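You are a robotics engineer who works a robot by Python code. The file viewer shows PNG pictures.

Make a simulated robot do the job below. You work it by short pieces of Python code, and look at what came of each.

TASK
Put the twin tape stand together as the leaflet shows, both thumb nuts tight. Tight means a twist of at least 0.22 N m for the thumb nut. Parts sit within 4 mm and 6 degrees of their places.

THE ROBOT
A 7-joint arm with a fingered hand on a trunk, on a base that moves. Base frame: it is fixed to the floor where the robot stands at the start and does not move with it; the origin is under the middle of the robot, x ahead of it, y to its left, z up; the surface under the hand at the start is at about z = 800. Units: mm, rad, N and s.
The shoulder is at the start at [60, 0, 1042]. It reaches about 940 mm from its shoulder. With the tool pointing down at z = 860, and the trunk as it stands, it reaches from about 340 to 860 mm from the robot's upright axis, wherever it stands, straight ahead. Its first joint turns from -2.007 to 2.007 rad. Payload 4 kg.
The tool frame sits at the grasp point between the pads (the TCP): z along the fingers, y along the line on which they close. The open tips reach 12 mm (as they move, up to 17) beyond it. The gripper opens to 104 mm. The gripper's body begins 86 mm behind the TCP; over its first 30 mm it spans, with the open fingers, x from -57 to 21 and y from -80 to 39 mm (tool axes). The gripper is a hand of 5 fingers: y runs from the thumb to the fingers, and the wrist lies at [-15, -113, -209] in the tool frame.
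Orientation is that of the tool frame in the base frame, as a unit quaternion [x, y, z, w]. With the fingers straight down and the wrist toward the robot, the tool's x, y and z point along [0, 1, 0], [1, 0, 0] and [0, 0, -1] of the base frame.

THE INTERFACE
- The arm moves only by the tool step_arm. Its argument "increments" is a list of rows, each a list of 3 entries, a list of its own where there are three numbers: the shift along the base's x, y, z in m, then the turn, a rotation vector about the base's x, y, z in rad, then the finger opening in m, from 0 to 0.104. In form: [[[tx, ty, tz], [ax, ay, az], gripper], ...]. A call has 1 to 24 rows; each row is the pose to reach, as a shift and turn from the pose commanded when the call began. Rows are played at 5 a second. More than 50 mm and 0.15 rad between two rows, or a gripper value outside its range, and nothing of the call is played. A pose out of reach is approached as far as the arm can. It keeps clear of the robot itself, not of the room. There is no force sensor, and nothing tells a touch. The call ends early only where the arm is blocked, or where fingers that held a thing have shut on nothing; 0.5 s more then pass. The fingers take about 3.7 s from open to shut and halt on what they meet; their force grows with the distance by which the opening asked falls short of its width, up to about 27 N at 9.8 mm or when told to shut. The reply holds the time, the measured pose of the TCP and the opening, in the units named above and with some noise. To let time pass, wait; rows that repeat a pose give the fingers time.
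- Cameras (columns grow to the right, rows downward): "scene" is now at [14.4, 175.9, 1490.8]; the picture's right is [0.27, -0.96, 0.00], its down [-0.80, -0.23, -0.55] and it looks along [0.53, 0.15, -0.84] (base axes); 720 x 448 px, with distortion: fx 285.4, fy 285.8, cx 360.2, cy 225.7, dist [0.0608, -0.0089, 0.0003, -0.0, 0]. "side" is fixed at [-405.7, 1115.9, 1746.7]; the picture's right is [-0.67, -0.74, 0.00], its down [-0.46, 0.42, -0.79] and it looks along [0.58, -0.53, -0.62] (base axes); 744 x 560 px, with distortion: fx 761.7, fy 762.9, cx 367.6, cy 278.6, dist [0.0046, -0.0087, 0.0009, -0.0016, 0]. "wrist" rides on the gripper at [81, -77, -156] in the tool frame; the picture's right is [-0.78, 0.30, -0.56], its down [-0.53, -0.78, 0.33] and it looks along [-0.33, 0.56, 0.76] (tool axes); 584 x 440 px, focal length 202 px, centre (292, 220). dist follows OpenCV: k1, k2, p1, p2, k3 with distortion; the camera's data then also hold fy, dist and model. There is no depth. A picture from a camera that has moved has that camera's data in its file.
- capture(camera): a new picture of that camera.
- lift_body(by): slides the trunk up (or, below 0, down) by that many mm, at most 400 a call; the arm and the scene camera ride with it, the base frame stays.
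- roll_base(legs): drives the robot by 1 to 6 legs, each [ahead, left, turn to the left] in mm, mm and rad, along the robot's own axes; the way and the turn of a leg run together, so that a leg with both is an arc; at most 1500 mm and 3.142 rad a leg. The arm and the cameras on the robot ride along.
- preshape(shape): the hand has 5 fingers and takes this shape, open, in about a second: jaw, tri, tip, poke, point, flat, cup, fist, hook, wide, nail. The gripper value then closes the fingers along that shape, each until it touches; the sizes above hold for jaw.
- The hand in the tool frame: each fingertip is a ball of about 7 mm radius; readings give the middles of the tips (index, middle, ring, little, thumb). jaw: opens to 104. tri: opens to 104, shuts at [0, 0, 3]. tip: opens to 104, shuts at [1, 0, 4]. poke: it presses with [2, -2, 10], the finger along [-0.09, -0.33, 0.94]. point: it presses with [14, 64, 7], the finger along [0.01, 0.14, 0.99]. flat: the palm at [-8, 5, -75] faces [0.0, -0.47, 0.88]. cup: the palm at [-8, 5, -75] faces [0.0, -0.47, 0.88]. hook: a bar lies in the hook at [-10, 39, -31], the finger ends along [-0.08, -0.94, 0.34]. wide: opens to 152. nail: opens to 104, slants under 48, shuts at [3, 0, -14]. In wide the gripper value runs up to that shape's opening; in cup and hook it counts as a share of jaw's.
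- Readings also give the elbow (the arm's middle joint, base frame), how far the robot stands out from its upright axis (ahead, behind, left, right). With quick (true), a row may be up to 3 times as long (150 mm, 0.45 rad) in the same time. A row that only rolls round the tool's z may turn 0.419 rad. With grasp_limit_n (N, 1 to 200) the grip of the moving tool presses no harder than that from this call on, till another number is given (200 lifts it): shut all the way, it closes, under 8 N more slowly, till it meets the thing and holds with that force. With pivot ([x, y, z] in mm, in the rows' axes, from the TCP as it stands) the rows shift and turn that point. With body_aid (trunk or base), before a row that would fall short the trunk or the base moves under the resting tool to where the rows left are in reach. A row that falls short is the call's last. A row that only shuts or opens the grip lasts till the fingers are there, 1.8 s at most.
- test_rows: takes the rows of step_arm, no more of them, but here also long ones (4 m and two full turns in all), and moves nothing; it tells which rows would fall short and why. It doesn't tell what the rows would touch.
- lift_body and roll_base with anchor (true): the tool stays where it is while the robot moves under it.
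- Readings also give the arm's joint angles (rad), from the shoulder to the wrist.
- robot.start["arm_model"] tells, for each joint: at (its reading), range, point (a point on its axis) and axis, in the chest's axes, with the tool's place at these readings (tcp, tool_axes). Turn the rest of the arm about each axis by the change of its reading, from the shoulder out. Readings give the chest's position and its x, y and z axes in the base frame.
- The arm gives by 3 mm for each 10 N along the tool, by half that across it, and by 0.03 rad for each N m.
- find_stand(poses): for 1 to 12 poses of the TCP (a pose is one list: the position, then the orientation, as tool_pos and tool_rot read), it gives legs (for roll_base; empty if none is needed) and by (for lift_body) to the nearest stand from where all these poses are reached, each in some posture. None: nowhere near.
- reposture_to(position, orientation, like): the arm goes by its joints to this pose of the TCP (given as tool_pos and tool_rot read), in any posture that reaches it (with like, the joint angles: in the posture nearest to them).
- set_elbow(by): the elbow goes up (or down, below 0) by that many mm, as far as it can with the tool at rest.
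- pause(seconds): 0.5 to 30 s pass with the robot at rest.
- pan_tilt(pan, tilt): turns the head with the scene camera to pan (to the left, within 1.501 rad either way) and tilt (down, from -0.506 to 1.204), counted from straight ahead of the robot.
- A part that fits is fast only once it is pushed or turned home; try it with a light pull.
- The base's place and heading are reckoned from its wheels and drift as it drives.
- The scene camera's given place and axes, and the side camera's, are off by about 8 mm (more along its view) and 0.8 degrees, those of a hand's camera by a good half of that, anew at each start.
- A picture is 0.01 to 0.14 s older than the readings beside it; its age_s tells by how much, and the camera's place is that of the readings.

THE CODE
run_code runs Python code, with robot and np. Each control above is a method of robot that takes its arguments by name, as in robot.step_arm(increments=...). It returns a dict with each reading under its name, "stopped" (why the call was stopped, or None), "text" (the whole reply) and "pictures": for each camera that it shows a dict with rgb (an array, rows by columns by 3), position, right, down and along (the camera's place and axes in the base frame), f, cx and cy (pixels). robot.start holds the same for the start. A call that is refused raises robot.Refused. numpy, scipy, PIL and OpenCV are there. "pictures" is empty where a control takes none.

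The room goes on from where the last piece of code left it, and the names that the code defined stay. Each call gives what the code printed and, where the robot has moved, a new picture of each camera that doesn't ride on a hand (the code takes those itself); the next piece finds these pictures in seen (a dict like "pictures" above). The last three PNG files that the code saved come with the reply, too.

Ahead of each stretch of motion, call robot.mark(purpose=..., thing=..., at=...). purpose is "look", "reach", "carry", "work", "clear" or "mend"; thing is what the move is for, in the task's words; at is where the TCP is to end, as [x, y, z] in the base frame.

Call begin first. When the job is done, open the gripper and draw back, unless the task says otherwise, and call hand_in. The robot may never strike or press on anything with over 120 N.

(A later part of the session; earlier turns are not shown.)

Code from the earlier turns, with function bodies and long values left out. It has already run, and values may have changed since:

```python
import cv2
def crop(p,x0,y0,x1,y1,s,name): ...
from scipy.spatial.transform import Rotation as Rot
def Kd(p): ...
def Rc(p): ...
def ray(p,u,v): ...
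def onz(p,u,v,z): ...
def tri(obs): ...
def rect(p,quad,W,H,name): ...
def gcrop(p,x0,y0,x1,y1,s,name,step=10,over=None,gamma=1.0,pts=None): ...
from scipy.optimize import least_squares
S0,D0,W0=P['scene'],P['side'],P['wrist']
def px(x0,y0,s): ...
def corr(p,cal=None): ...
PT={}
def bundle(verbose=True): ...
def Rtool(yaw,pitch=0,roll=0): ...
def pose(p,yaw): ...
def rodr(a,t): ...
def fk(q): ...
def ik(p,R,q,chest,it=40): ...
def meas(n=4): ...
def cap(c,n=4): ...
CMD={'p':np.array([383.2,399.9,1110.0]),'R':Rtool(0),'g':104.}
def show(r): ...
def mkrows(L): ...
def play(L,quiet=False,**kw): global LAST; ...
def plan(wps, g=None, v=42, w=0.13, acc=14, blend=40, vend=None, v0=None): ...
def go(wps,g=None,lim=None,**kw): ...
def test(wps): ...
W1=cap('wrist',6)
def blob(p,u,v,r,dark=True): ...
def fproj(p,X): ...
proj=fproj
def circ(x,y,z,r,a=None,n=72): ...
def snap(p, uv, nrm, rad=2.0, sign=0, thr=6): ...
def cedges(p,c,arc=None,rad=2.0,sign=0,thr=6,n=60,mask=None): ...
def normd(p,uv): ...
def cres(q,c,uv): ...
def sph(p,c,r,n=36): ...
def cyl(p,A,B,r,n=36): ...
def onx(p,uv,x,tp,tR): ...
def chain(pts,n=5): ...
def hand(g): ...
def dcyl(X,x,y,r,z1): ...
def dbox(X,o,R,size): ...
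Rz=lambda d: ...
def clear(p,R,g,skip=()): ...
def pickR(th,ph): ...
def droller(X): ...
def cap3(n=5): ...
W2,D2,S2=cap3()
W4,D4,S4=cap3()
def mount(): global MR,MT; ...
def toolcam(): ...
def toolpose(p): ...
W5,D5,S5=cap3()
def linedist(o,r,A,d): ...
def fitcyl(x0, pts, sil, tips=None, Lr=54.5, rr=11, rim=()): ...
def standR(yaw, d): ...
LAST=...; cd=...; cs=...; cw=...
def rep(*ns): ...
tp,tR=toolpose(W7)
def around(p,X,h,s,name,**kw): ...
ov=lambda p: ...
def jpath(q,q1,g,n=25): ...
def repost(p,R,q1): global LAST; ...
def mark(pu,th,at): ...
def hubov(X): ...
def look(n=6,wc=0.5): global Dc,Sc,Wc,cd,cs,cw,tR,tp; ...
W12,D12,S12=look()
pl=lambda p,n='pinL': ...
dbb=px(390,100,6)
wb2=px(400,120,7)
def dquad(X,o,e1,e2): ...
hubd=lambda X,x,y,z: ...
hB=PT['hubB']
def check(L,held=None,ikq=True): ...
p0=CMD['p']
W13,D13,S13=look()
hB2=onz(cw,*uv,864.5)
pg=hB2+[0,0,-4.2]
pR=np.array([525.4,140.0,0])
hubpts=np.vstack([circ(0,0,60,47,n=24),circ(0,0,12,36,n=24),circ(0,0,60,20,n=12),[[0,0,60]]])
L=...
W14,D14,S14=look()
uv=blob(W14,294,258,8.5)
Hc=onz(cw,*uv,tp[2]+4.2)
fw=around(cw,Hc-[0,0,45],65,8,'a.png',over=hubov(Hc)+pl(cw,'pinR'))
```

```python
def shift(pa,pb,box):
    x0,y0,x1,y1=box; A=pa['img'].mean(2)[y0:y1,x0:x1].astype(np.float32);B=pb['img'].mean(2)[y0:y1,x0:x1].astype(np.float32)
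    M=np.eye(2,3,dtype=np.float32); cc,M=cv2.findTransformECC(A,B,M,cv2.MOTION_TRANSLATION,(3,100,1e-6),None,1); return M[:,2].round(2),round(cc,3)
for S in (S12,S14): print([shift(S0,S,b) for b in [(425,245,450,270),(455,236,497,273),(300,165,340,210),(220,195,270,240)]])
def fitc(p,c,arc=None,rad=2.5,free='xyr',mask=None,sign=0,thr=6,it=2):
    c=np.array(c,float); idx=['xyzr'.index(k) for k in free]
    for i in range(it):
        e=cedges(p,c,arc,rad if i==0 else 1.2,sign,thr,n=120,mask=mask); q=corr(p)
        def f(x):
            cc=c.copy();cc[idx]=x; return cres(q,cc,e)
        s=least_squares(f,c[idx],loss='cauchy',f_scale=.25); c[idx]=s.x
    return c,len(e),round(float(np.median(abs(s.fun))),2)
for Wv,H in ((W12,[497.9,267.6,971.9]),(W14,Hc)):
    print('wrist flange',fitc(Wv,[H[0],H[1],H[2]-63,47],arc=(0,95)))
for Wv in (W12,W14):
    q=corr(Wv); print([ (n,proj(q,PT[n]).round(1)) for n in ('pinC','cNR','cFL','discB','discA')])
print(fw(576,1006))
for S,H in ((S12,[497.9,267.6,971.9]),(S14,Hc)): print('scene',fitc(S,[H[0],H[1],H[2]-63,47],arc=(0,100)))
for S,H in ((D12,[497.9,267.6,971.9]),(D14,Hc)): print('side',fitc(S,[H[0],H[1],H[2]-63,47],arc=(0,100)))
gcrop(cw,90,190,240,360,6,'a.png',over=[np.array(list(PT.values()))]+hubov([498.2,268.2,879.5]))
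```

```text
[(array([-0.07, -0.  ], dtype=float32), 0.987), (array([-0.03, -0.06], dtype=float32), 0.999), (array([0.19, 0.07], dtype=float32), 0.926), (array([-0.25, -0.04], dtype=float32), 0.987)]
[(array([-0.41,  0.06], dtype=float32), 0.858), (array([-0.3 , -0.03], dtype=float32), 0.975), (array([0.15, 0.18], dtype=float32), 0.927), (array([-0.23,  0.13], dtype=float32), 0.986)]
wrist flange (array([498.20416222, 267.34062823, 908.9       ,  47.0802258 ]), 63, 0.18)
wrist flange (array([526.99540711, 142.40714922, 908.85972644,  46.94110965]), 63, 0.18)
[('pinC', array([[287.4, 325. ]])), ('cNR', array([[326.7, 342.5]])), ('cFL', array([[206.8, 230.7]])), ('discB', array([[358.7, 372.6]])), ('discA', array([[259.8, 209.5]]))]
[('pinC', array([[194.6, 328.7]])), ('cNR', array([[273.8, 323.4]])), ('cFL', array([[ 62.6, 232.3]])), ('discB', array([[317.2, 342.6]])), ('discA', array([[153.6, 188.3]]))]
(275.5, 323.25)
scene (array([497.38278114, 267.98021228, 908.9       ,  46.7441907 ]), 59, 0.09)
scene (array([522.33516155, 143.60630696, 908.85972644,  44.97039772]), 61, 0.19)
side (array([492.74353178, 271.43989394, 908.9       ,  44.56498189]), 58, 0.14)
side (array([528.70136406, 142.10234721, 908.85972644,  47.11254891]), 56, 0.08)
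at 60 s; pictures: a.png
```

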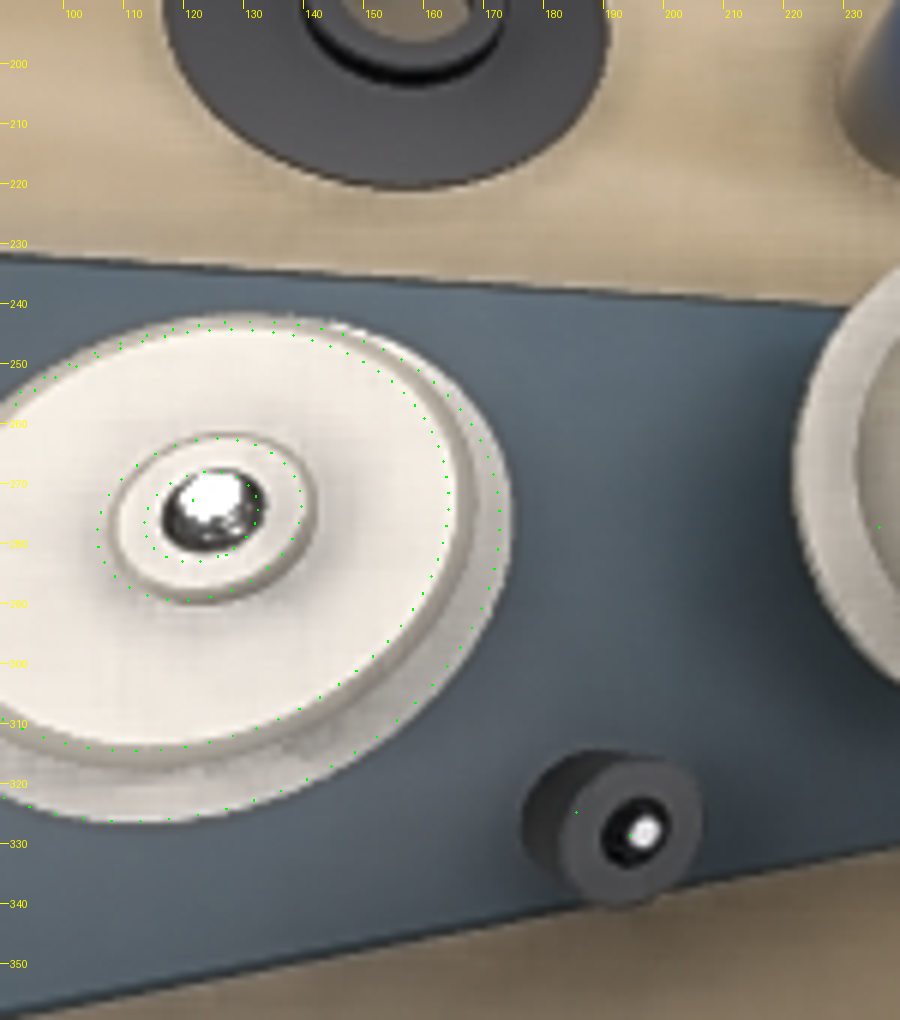

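```python
p=CMD['p']+[-0.6,-3.9,0]; R=CMD['R']
h0=blob(W14,292.6,256,8.5)
play([(p+[0,0,-d],R,0) for d in (2,6,11,16,22,28,34,40)])
look(3); h1=blob(Wc,*h0,8.5); print(h0,h1)
if np.hypot(h1[0]-h0[0],h1[1]-h0[1])<1.8 and LAST['tool_pos'][2]-CMD['p'][2]<2:
    p[2]=875; go([(p,None)],v=14,acc=4,v0=8)
    W15,D15,S15=look(5)
Hc=np.array([525.2,139.8,tp[2]+4.2])
fw=around(cw,Hc-[0,0,45],65,8,'a.png',over=hubov(Hc)+[np.array(list(PT.values()))])
fd=around(cd,Hc-[0,0,35],45,11,'b.png',over=hubov(Hc),gamma=.8)
```

```text
stopped None | t 62.4 pos [525.8, 137.3, 928.6] cmd [525.8 136.6 928. ] yaw -15.1 z [ 0.001 -0.004 -1.   ] w 16.7 
  q [-0.148, 0.367, 0.307, 1.946, -1.077, 0.569, 1.531] tips [[9.1, 16.2, 3.9], [-8.4, 14.1, 4.0], [-24.9, -5.2, -64.8], [-37.7, -5.6, -69.6], [0.5, -16.9, 2.6]] chest [1.3, 0.7, 1041.8]
tool [525.7 136.8 927.9] cam-cmd [-0.5  0.  -0.8] [-0.2  -0.07 -0.11]
(np.float64(292.5636927674035), np.float64(256.04076455547664)) (np.float64(292.28640298919885), np.float64(256.11234460049644))
stopped None | t 63.9 pos [525.4, 137.3, 876.7] cmd [525.8 136.6 875. ] yaw -15.1 z [ 0.001 -0.004 -1.   ] w 16.7 
  q [-0.234, 0.475, 0.208, 1.976, -1.295, 0.492, 1.778] tips [[9.0, 16.8, 3.1], [-8.4, 14.1, 4.0], [-24.9, -5.2, -64.8], [-37.7, -5.6, -69.6], [0.5, -16.9, 2.6]] chest [1.3, 0.8, 1041.9]
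tool [525.7 136.7 875.6] cam-cmd [ 0.1 -0.5  0.8] [-0.26 -0.06 -0.05]
at 64 s; pictures: scene, side, a.png, b.png
```

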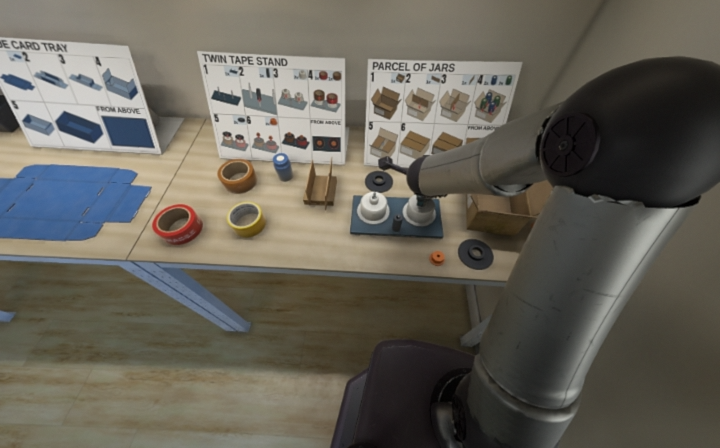

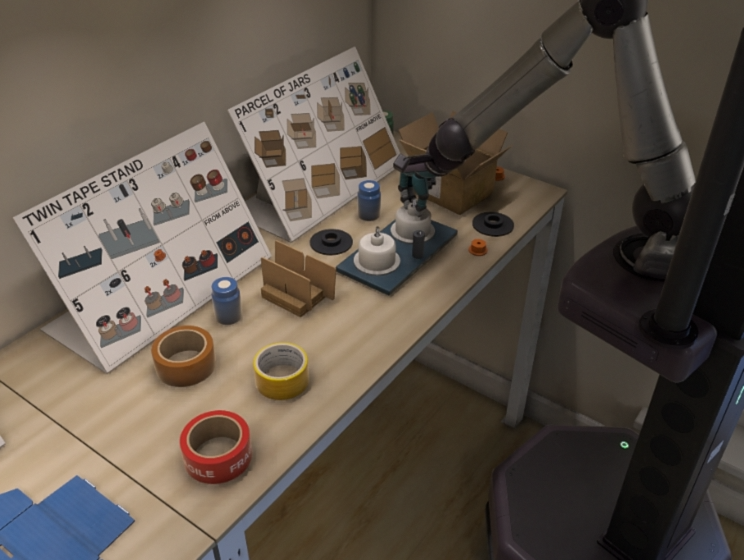

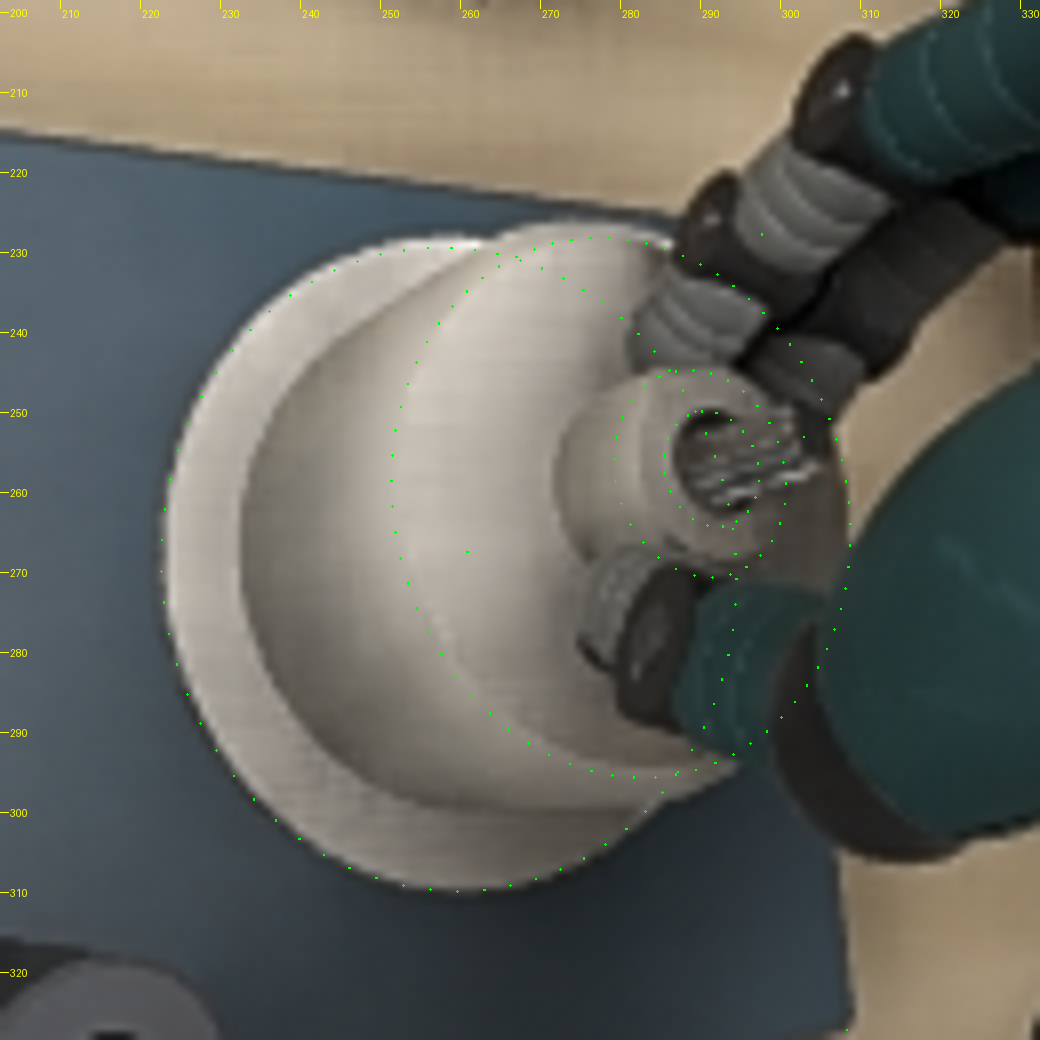

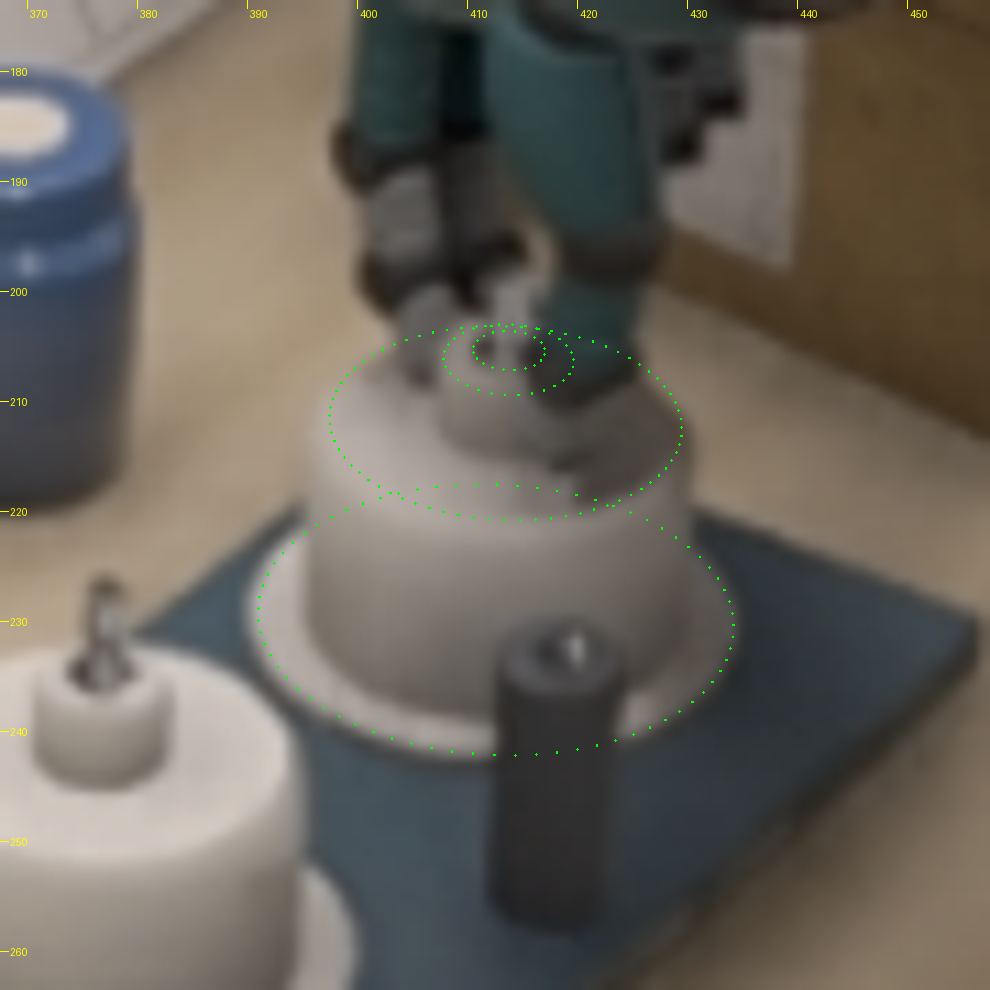

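```python
print(LAST['text'])
def sweep(p,chest):
    q,e=ik(p,Rtool(-20).as_matrix(),np.array([-.2,.45,.3,1.9,-1.2,.5,1.6]),chest); out=[]
    for d in (1,-1):
        qq=q.copy();y=-20;m=9;ey=9e9
        while abs(y)<300:
            q2,e=ik(p,Rtool(y+d*6).as_matrix(),qq,chest,11)
            if e>2e-3 or np.abs(q2-qq).max()>0.9: break
            qq=q2;y+=d*6;m=min(m,abs(qq[5]));ey=min(ey,(fk(qq)[2][3]+chest)[1])
        out.append((y,round(m,2),round(ey),qq.round(1).tolist()))
    return out
for chest in [(0,120,1041),(0,120,1150),(0,120,1250),(0,120,950)]:
    chest=np.array(chest); print(chest)
    for p in ([498.6,268.6,895],[526,139.5,895]): print('  ',sweep(p,chest))
for chest in [(0,90,1041),(0,120,1041)]:
    for p,y in (([514,706,820],20),([514,706,820],35),([310,774,820],40)):
        q1,e=ik(p,Rtool(y).as_matrix(),np.array([-.7,1.1,.5,1.1,-1.2,.8,1.3]),np.array(chest)); print(chest,p,y,q1.round(2),round(e,3))
for n,views in (('brown',[W0,W1,D0,S0]),('red',[W4,D0,S0])):
    for v in views: print(n,v['cam'],fitc(v,[*PT[n],37],sign=1),fitc(v,[*PT[n],51],arc=(85,180),free='r'))
```

```text
t: 63.9
tool_pos: [525.4, 137.3, 876.7]
tool_rot: [0.794, 0.608, -0.001, 0.002]
width: 16.7
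shape: tri
fingertips: [[9.0, 16.8, 3.1], [-8.4, 14.1, 4.0], [-24.9, -5.2, -64.8], [-37.7, -5.6, -69.6], [0.5, -16.9, 2.6]]
joint angles: [-0.234, 0.475, 0.208, 1.976, -1.295, 0.492, 1.778]
elbow: [216.9, 38.3, 1351.9]
joints allow a turn about the tool's z of: [2.967, -0.524]
trunk travel left (down, up): [-622.0, 368.0]
robot x, y, heading: [-4.4, -0.7, 0.001]
stands out: [577.0, 276.0, 276.0, 276.0]
chest position: [1.3, 0.8, 1041.9]
chest axes: [[1.0, 0.0, -0.0012], [0.0, 1.0, -0.0011], [0.0012, 0.0011, 1.0]]
head pan, tilt: [0.274, 0.99]
[   0  120 1041]
   [(226, np.float64(0.14), -119, [0.1, 1.1, 1.1, 1.3, -0.9, 2.0, -3.0]), (-170, np.float64(0.68), 164, [-0.7, 1.0, -0.6, 1.2, 0.5, 1.8, 3.0])]
   [(208, np.float64(0.14), -171, [0.4, 1.2, 1.1, 1.2, -0.9, 2.0, -2.9]), (-188, np.float64(0.43), 124, [-0.4, 1.0, -0.7, 1.2, 0.5, 1.8, 3.0])]
[   0  120 1150]
   [(304, np.float64(0.05), 14, [-1.4, 1.4, -1.3, 1.8, -2.3, -0.8, -2.2]), (-170, np.float64(0.59), 208, [-0.6, 1.1, -0.6, 1.2, 0.5, 1.6, 3.0])]
   [(304, np.float64(0.03), -47, [-1.1, 1.3, -1.2, 1.9, -2.2, -0.5, -2.6]), (-182, np.float64(0.55), 90, [-0.3, 1.1, -0.5, 1.2, 0.4, 1.6, 3.0])]
[   0  120 1250]
   [(304, np.float64(0.05), -32, [-1.4, 1.6, -1.1, 1.7, -2.1, -0.7, -2.1]), (-152, np.float64(0.83), 168, [-0.5, 1.3, -0.1, 1.1, 0.1, 1.4, 3.0])]
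   [(304, np.float64(0.05), -109, [-1.0, 1.4, -1.0, 1.8, -2.0, -0.4, -2.6]), (-134, np.float64(0.86), 5, [0.1, 1.3, 0.5, 1.3, -0.8, 1.4, 3.0])]
[  0 120 950]
   [(178, np.float64(0.36), -60, [0.3, 1.1, 1.2, 1.1, -0.5, 2.0, -2.3]), (-164, np.float64(0.84), 134, [-0.6, 0.8, -0.5, 1.1, 0.3, 2.0, 3.0])]
   [(166, np.float64(0.36), -98, [0.5, 1.1, 1.2, 1.1, -0.5, 2.0, -2.4]), (-182, np.float64(0.61), 108, [-0.4, 0.8, -0.6, 1.1, 0.3, 2.0, 3.0])]
(0, 90, 1041) [514, 706, 820] 20 [-0.85  1.32  0.54  0.62 -1.14  0.9   1.11] 0.0
(0, 90, 1041) [514, 706, 820] 35 [-0.76  1.3   0.63  0.72 -1.14  0.76  0.85] 0.0
(0, 90, 1041) [310, 774, 820] 40 [-1.05  1.19  0.57  0.93 -1.25  0.81  1.23] 0.0
(0, 120, 1041) [514, 706, 820] 20 [-0.79  1.23  0.51  0.83 -1.16  0.83  1.2 ] 0.0
(0, 120, 1041) [514, 706, 820] 35 [-0.69  1.22  0.6   0.9  -1.16  0.69  0.93] 0.0
(0, 120, 1041) [310, 774, 820] 40 [-1.    1.11  0.54  1.1  -1.28  0.75  1.32] 0.0
brown wrist (array([513.73436759, 706.6890041 , 845.61292452,  37.60124751]), 120, 0.06) (array([513.00474672, 706.10588248, 845.61292452,  51.68934519]), 64, 0.07)
brown wrist (array([515.42241276, 707.00076689, 845.61292452,  37.68108341]), 120, 0.08) (array([513.00474672, 706.10588248, 845.61292452,  53.21768018]), 48, 0.29)
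brown side (array([513.2761703 , 705.89037586, 845.61292452,  37.22268326]), 120, 0.07) (array([513.00474672, 706.10588248, 845.61292452,  51.39778578]), 57, 0.07)
brown scene (array([512.98409857, 706.00119959, 845.61292452,  36.13104968]), 120, 0.07) (array([513.00474672, 706.10588248, 845.61292452,  50.92784326]), 57, 0.1)
red wrist (array([310.75315453, 776.05971545, 845.65651754,  37.09500309]), 120, 0.21) (array([309.08444247, 773.65750918, 845.65651754,  53.25428521]), 33, 0.23)
red side (array([309.35226008, 773.35847734, 845.65651754,  37.49992843]), 120, 0.06) (array([309.08444247, 773.65750918, 845.65651754,  51.29525524]), 64, 0.07)
red scene (array([309.22809441, 773.68337154, 845.65651754,  36.75929519]), 120, 0.07) (array([309.08444247, 773.65750918, 845.65651754,  50.79728758]), 63, 0.08)
at 64 s; pictures: none, as the robot has not moved
```

```python
p0=CMD['p'].copy()
mark('clear','second hub',[505,200,965]); play([(p0,CMD['R'],40)],quiet=True)
go([(p0+[0,0,75],None),([505,200,965],-8)],g=104,v=35,acc=12,blend=35)
PT['brown']=np.array([513.8,706.4,846.]); PT['red']=np.array([309.6,774,846.])
mark('reach','brown roll',[514,706,822])
r=robot.preshape(shape='wide'); print(r['text'])
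r=robot.roll_base(legs=[[0,120,0]]); print(r['text']); LAST=r
CMD['p']=np.array(r['tool_pos']);CMD['R']=Rot.from_quat(r['tool_rot']);CMD['g']=r['width']
W16,D16,S16=look(6,wc=0)
gcrop(cw,0,0,584,440,2,'c.png',step=50,over=[np.array(list(PT.values()))],gamma=.8)
gcrop(cs,140,140,570,290,3,'b.png',step=50,over=[np.array(list(PT.values()))],gamma=.8)
tips=tp+tR.apply(Wc['tips'])
fd=around(cd,tp+[0,0,40],65,8,'a.png',over=[sph(cd,t,7) for t in tips],gamma=.8)
```

```text
stopped None | t 67.4 pos [504.4, 200.1, 965.2] cmd [505. 200. 965.] yaw -7.9 z [ 0.  0. -1.] w 97.6 
  q [-0.216, 0.309, 0.384, 1.899, -0.948, 0.642, 1.389] tips [[8.2, 53.8, 3.4], [-7.7, 58.8, 3.9], [-24.6, -6.7, -55.5], [-36.4, -8.3, -62.2], [-0.1, -58.2, 0.9]] chest [1.1, 0.8, 1041.8]
t: 68.5
tool_pos: [504.4, 199.9, 964.3]
tool_rot: [0.754, 0.657, -0.001, 0.0]
width: 150.2
shape: wide
fingertips: [[6.5, 80.1, -12.7], [-10.9, 81.9, -12.0], [-28.0, 75.3, -12.2], [-46.1, 68.0, -27.8], [-1.1, -82.6, -14.0]]
joint angles: [-0.216, 0.307, 0.386, 1.901, -0.946, 0.644, 1.388]
elbow: [163.5, 23.3, 1376.3]
trunk travel left (down, up): [-622.0, 368.0]
robot x, y, heading: [-4.4, -0.7, 0.001]
stands out: [599.0, 276.0, 276.0, 276.0]
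chest position: [1.2, 0.8, 1041.8]
chest axes: [[1.0, 0.0, -0.0011], [0.0, 1.0, -0.0011], [0.0011, 0.0011, 1.0]]
head pan, tilt: [0.274, 0.99]
t: 70.1
tool_pos: [504.8, 318.6, 963.8]
tool_rot: [0.754, 0.657, -0.001, 0.0]
width: 152.0
shape: wide
fingertips: [[6.0, 83.4, -14.1], [-10.9, 82.9, -13.2], [-27.5, 82.9, -16.7], [-46.4, 78.2, -38.4], [0.4, -83.7, -15.5]]
joint angles: [-0.218, 0.309, 0.386, 1.899, -0.946, 0.646, 1.388]
elbow: [163.1, 143.1, 1371.0]
trunk travel left (down, up): [-622.0, 368.0]
robot x, y, heading: [0.6, 117.7, -0.002]
stands out: [600.0, 276.0, 276.0, 276.0]
chest position: [2.3, 119.3, 1041.8]
chest axes: [[1.0, -0.0009, -0.0011], [0.0009, 1.0, -0.0013], [0.0011, 0.0013, 1.0]]
head pan, tilt: [0.274, 0.99]
tool [504.6 317.9 964.1] cam-cmd [-0.4 -1.3  0.6] [-0.    0.02 -0.09]
at 70 s; pictures: scene, side, c.png, b.png, a.png
```

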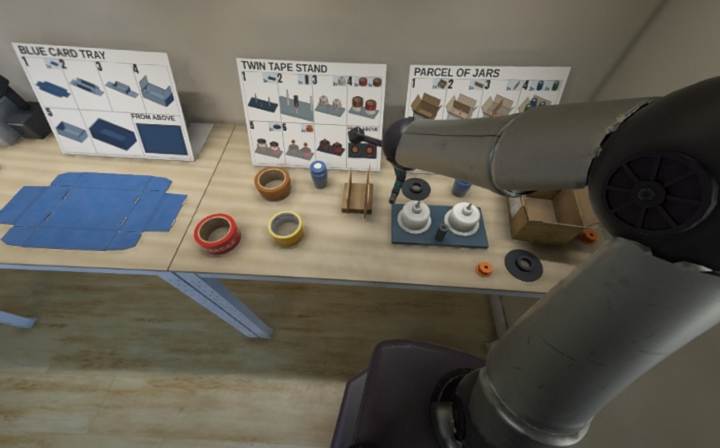

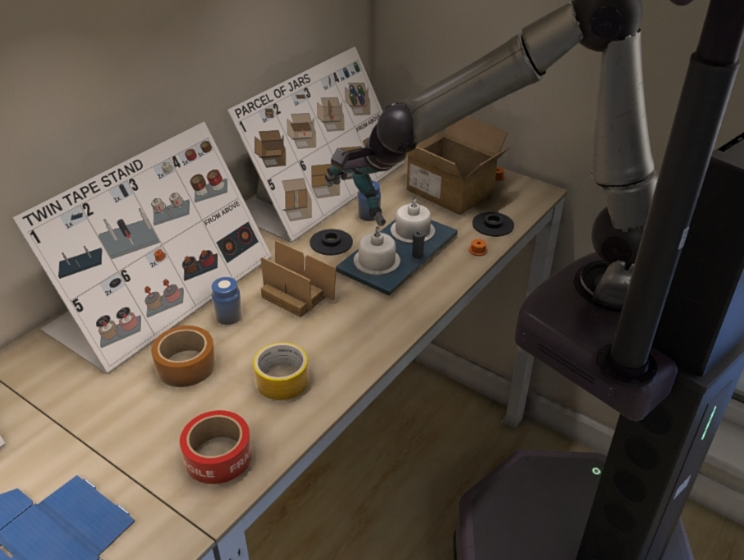

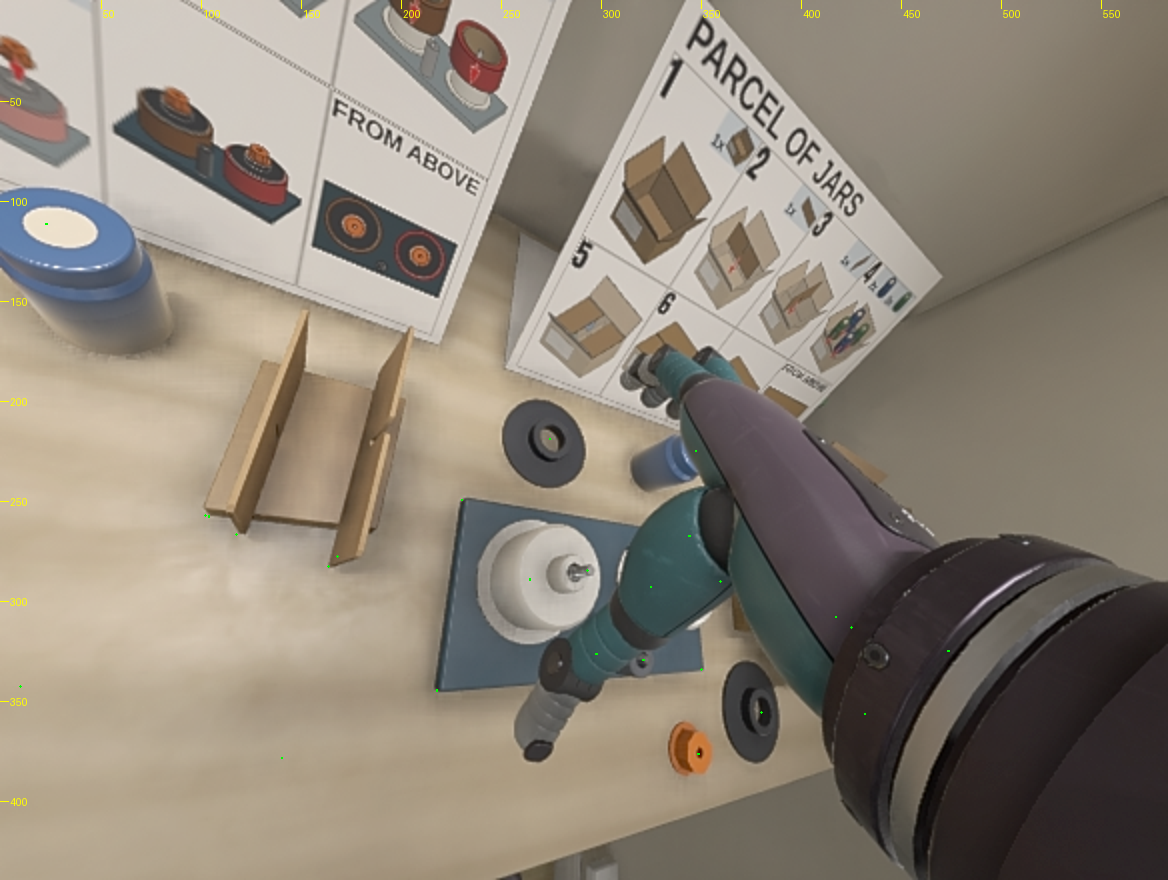

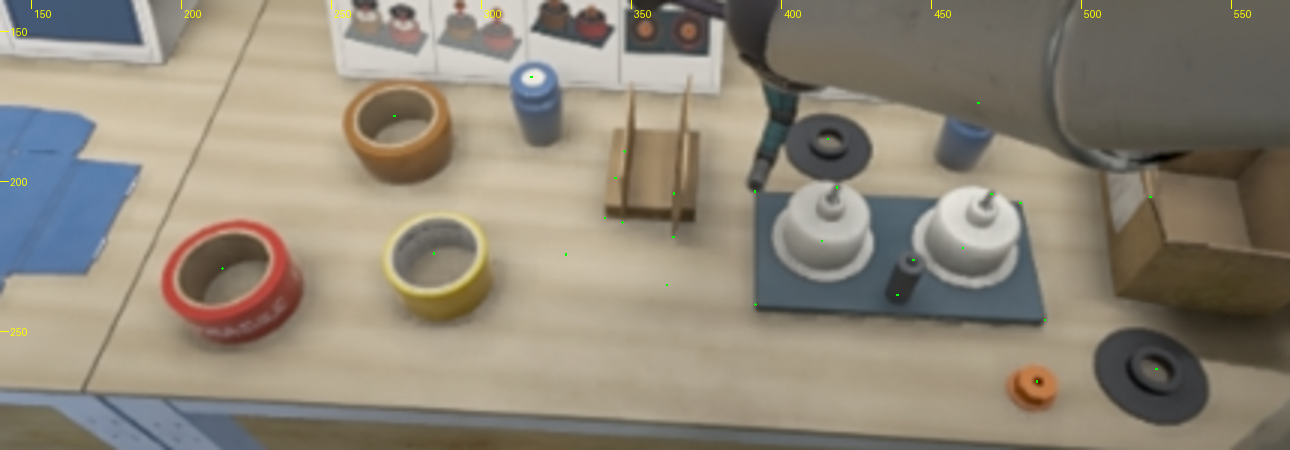

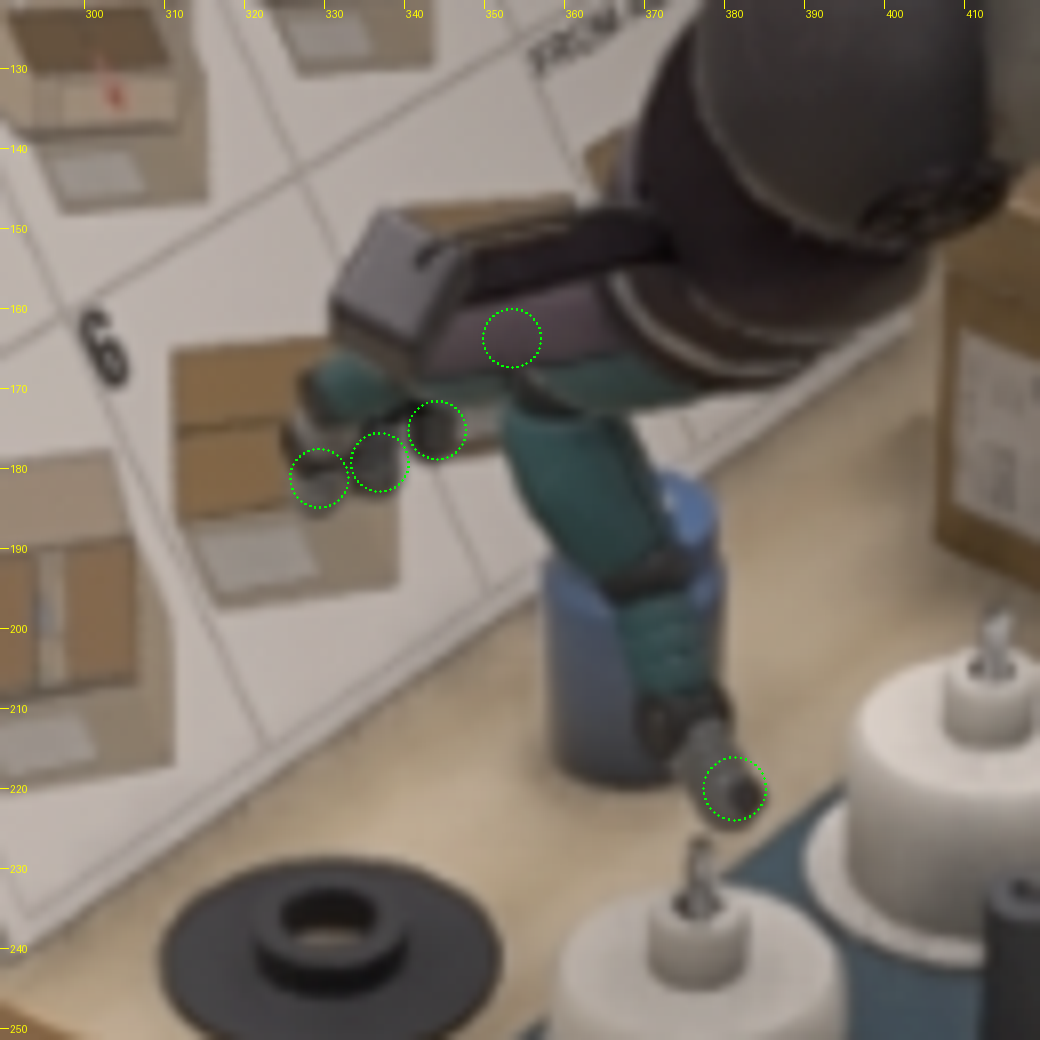

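```python
Rb=Rtool(25); pb=PT['brown']+Rb.apply([6,0,0]); pb[2]=825
go([([495,600,940],15),(pb+[0,0,85],Rb),(pb+[0,0,45],Rb)],g=126,v=42,acc=12,blend=60,vend=8)
W17,D17,S17=look()
rollov=lambda X:[circ(*X,37.6),circ(*X,51),circ(X[0],X[1],X[2]-46,51)]
fw=around(cw,PT['brown']-[0,0,10],85,6,'a.png',over=rollov(PT['brown']),gamma=.8)
notthumb=lambda u,v: u<295 and not (v>290 and u>270)
print(fitc(W17,[*PT['brown'],37.6],sign=1,mask=notthumb,rad=4))
```

```text
stopped None | t 74.3 pos [510.6, 710.4, 871.2] cmd [511.3 711.8 870. ] yaw 25.1 z [-0.001 -0.002 -1.   ] w 124.5 
  q [-0.77, 1.127, 0.531, 0.862, -1.086, 0.836, 1.052] tips [[6.2, 70.1, -4.2], [-10.4, 71.2, -1.6], [-27.4, 71.5, -7.1], [-43.8, 68.4, -27.3], [-0.1, -70.5, -3.5]] chest [3.3, 121.3, 1042.3]
tool [510.9 710.9 870.5] cam-cmd [-0.7 -2.2  0.7] [-0.03 -0.09  0.04]
(array([515.05419614, 706.23461108, 846.        ,  37.78187615]), 60, 0.07)
at 74 s; pictures: scene, side, a.png
```

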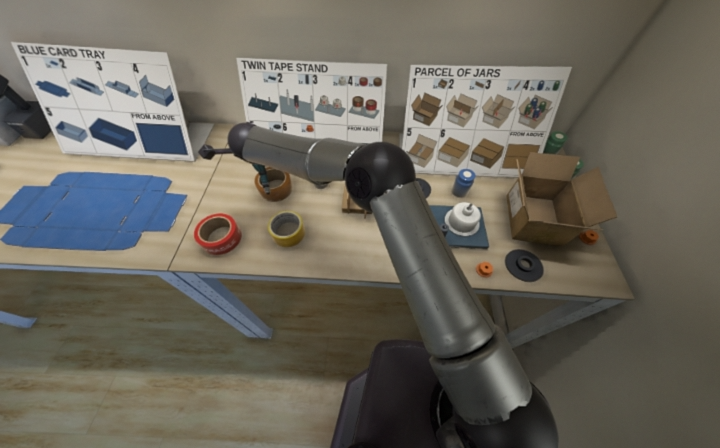

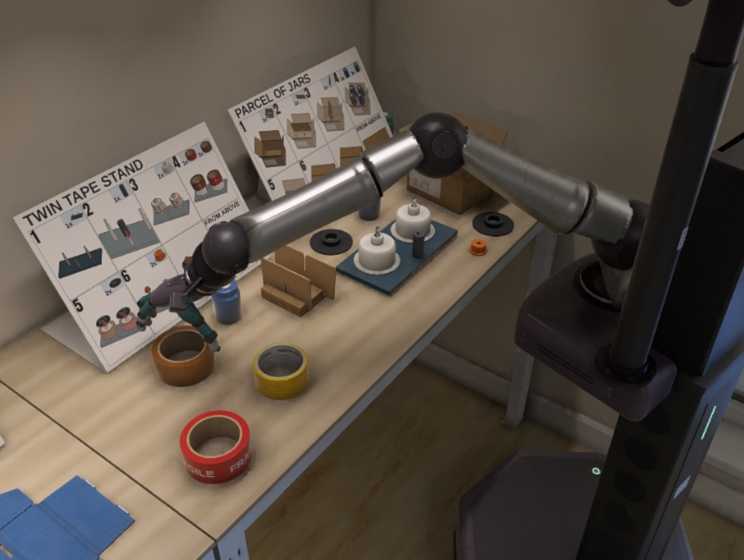

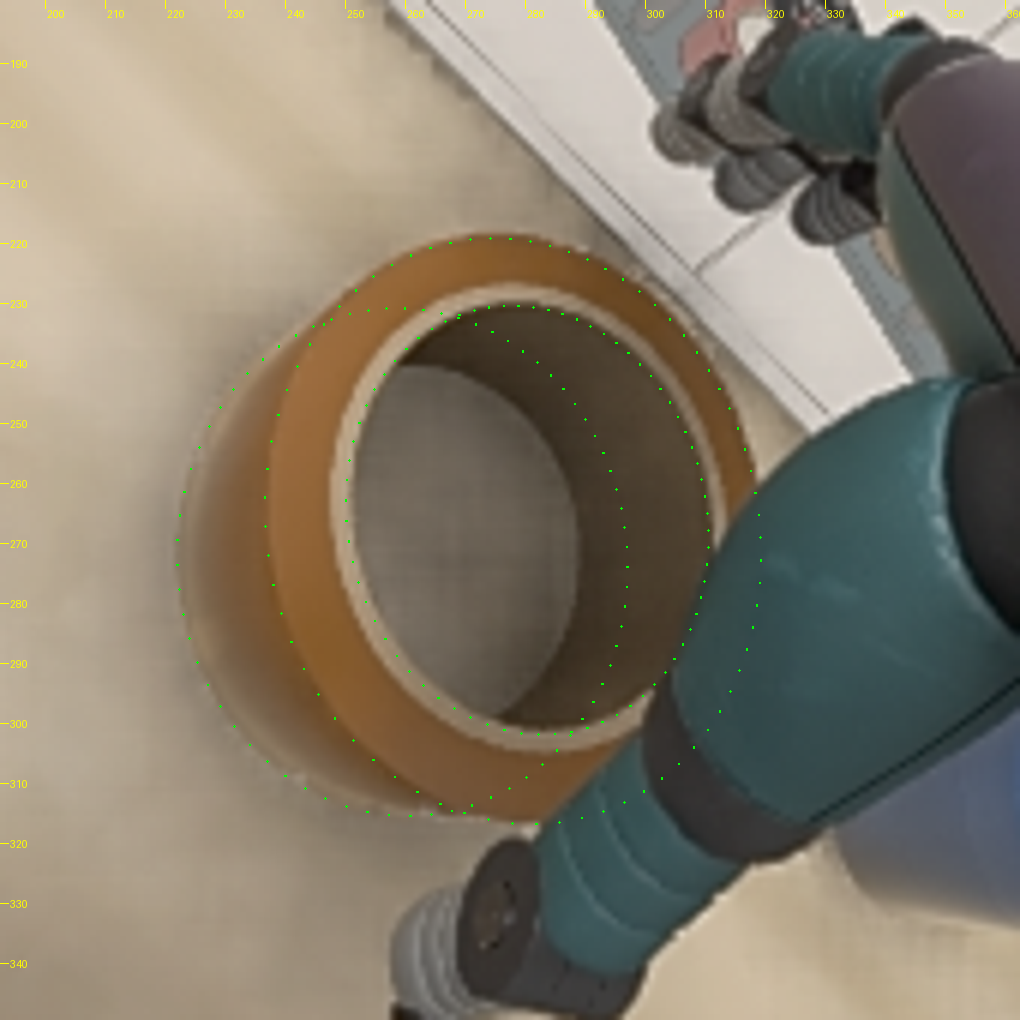

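```python
pb=pb+[1.3,0.5,-1]
go([(pb,None)],v=14,acc=5,v0=9)
play([(pb,Rb,0)],grasp_limit_n=14)
W18,D18,S18=look()
fw=around(cw,PT['brown']-[0,0,10],85,6,'a.png',over=rollov(np.array([515,706.2,846])),gamma=.8)
```

```text
stopped None | t 75.8 pos [512.3, 710.7, 824.3] cmd [512.6 712.3 824. ] yaw 25.0 z [ 0.  0. -1.] w 124.5 
  q [-0.784, 1.19, 0.482, 0.866, -1.11, 0.766, 1.108] tips [[6.2, 70.1, -4.2], [-10.4, 71.2, -1.6], [-27.4, 71.5, -7.1], [-43.8, 68.4, -27.3], [-0.1, -70.5, -3.5]] chest [3.4, 121.4, 1042.3]
stopped None | t 77.6 pos [512.9, 711.7, 826.1] cmd [512.6 712.3 824. ] yaw 25.1 z [ 0.002  0.003 -1.   ] w 107.4 
  q [-0.785, 1.192, 0.483, 0.86, -1.108, 0.768, 1.105] tips [[7.2, 60.5, 0.2], [-11.1, 54.7, 3.6], [-26.9, 54.3, -0.1], [-43.6, 53.6, -16.7], [-0.4, -58.8, 1.1]] chest [3.1, 121.2, 1042.4]
tool [512.8 711.8 824.9] cam-cmd [ 0.6 -1.5  1.7] [0.15 0.01 0.16]
at 78 s; pictures: scene, side, a.png
```

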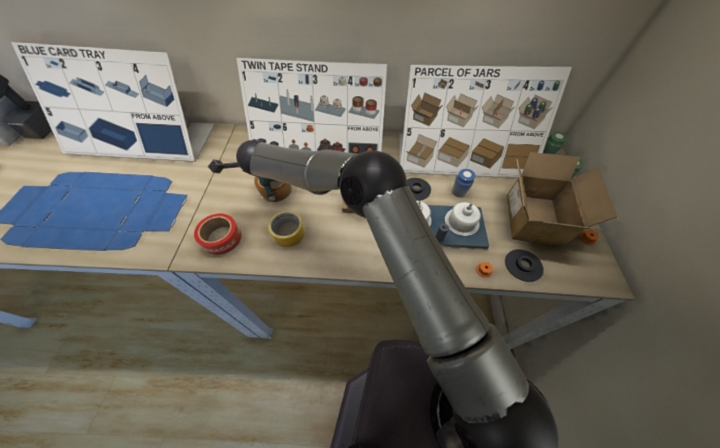

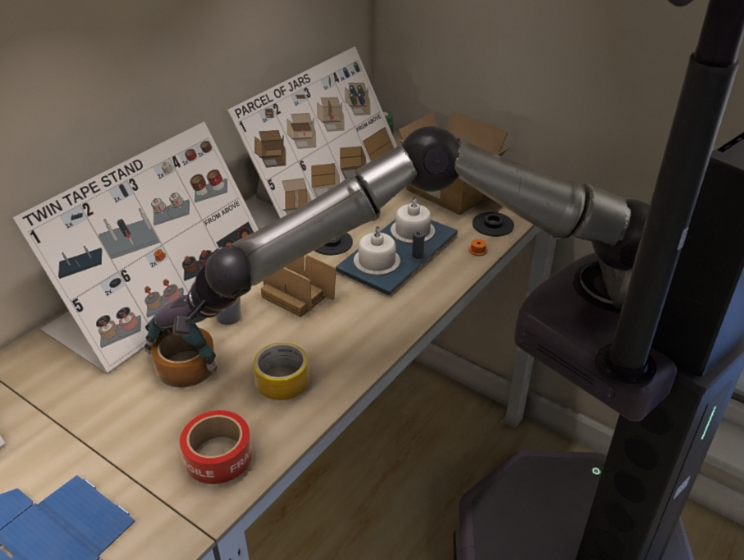

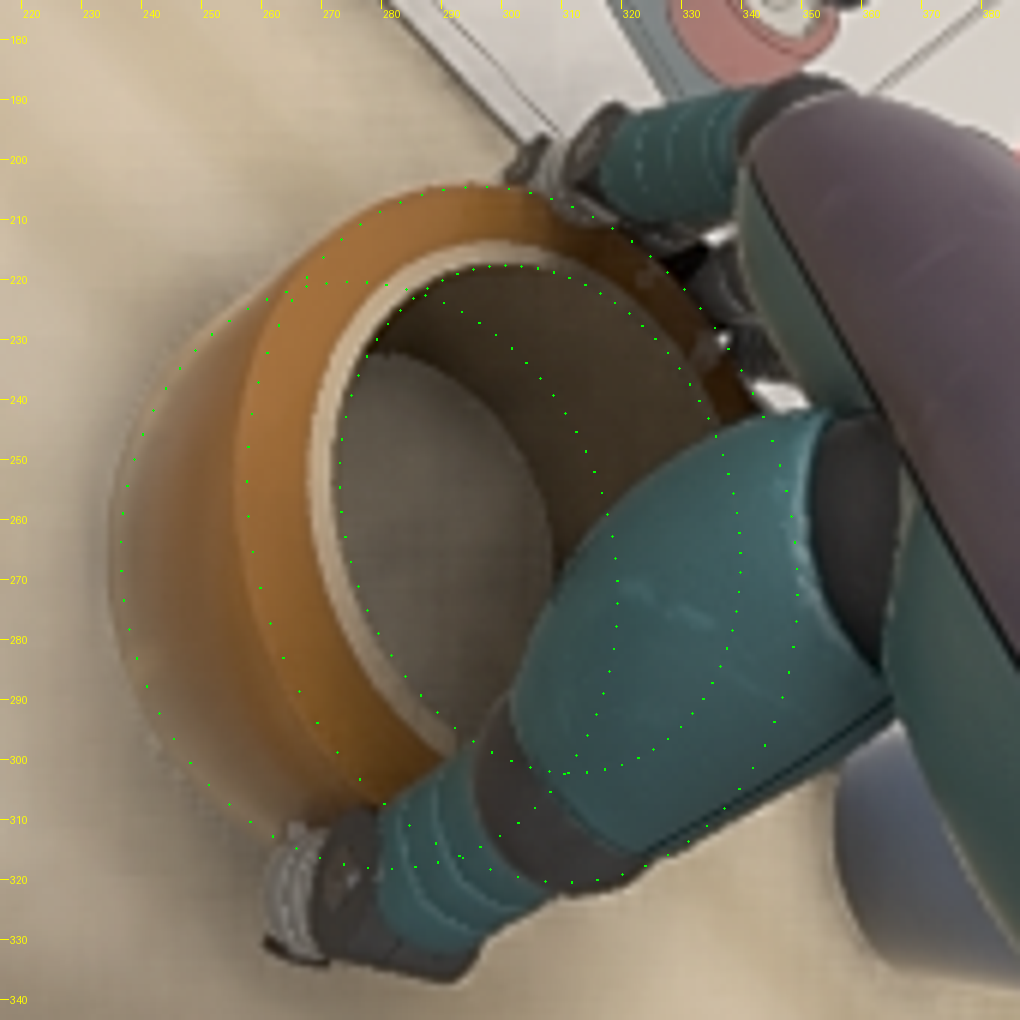

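```python
pL=np.array([498.8,268.6,0]); pR=np.array([525.9,139.4,0])
Rl=Rtool(0); pt=pL+Rl.apply([5.5,0,0])
mark('carry','brown roll',pt+[0,0,843])
go([(pb+[-12,0,125],None),(pt+[0,0,950],Rl),(pt+[0,0,898],Rl)],v=38,acc=9,v0=6,vend=6,blend=45)
W19,D19,S19=look()
Xr=tp+tR.apply([-5.5,0,-21])
fw=around(cw,Xr-[0,0,15],85,6,'a.png',over=rollov(Xr)+hubov(pL+[0,0,879.5]),gamma=.8)
fd=around(cd,Xr-[0,0,45],50,10,'b.png',over=rollov(Xr)+hubov(pL+[0,0,879.5]),gamma=.8)
fs=around(cs,Xr-[0,0,45],36,14,'c.png',over=rollov(Xr)+hubov(pL+[0,0,879.5]),gamma=.8)
```

```text
stopped None | t 82.2 pos [498.6, 274.1, 898.8] cmd [498.8 274.1 898. ] yaw -0.0 z [ 0.001  0.001 -1.   ] w 107.9 
  q [-0.178, 0.361, 0.26, 2.068, -1.269, 0.339, 1.541] tips [[6.5, 60.5, 1.6], [-11.4, 55.1, 5.1], [-26.9, 54.3, -0.1], [-43.6, 53.6, -16.7], [1.2, -58.8, 1.9]] chest [1.3, 119.9, 1042.0]
tool [498.7 273.3 898.1] cam-cmd [-0.3 -3.4 -0.3] [ 0.02 -0.04 -0.01]
at 82 s; pictures: scene, side, a.png, b.png, c.png
```

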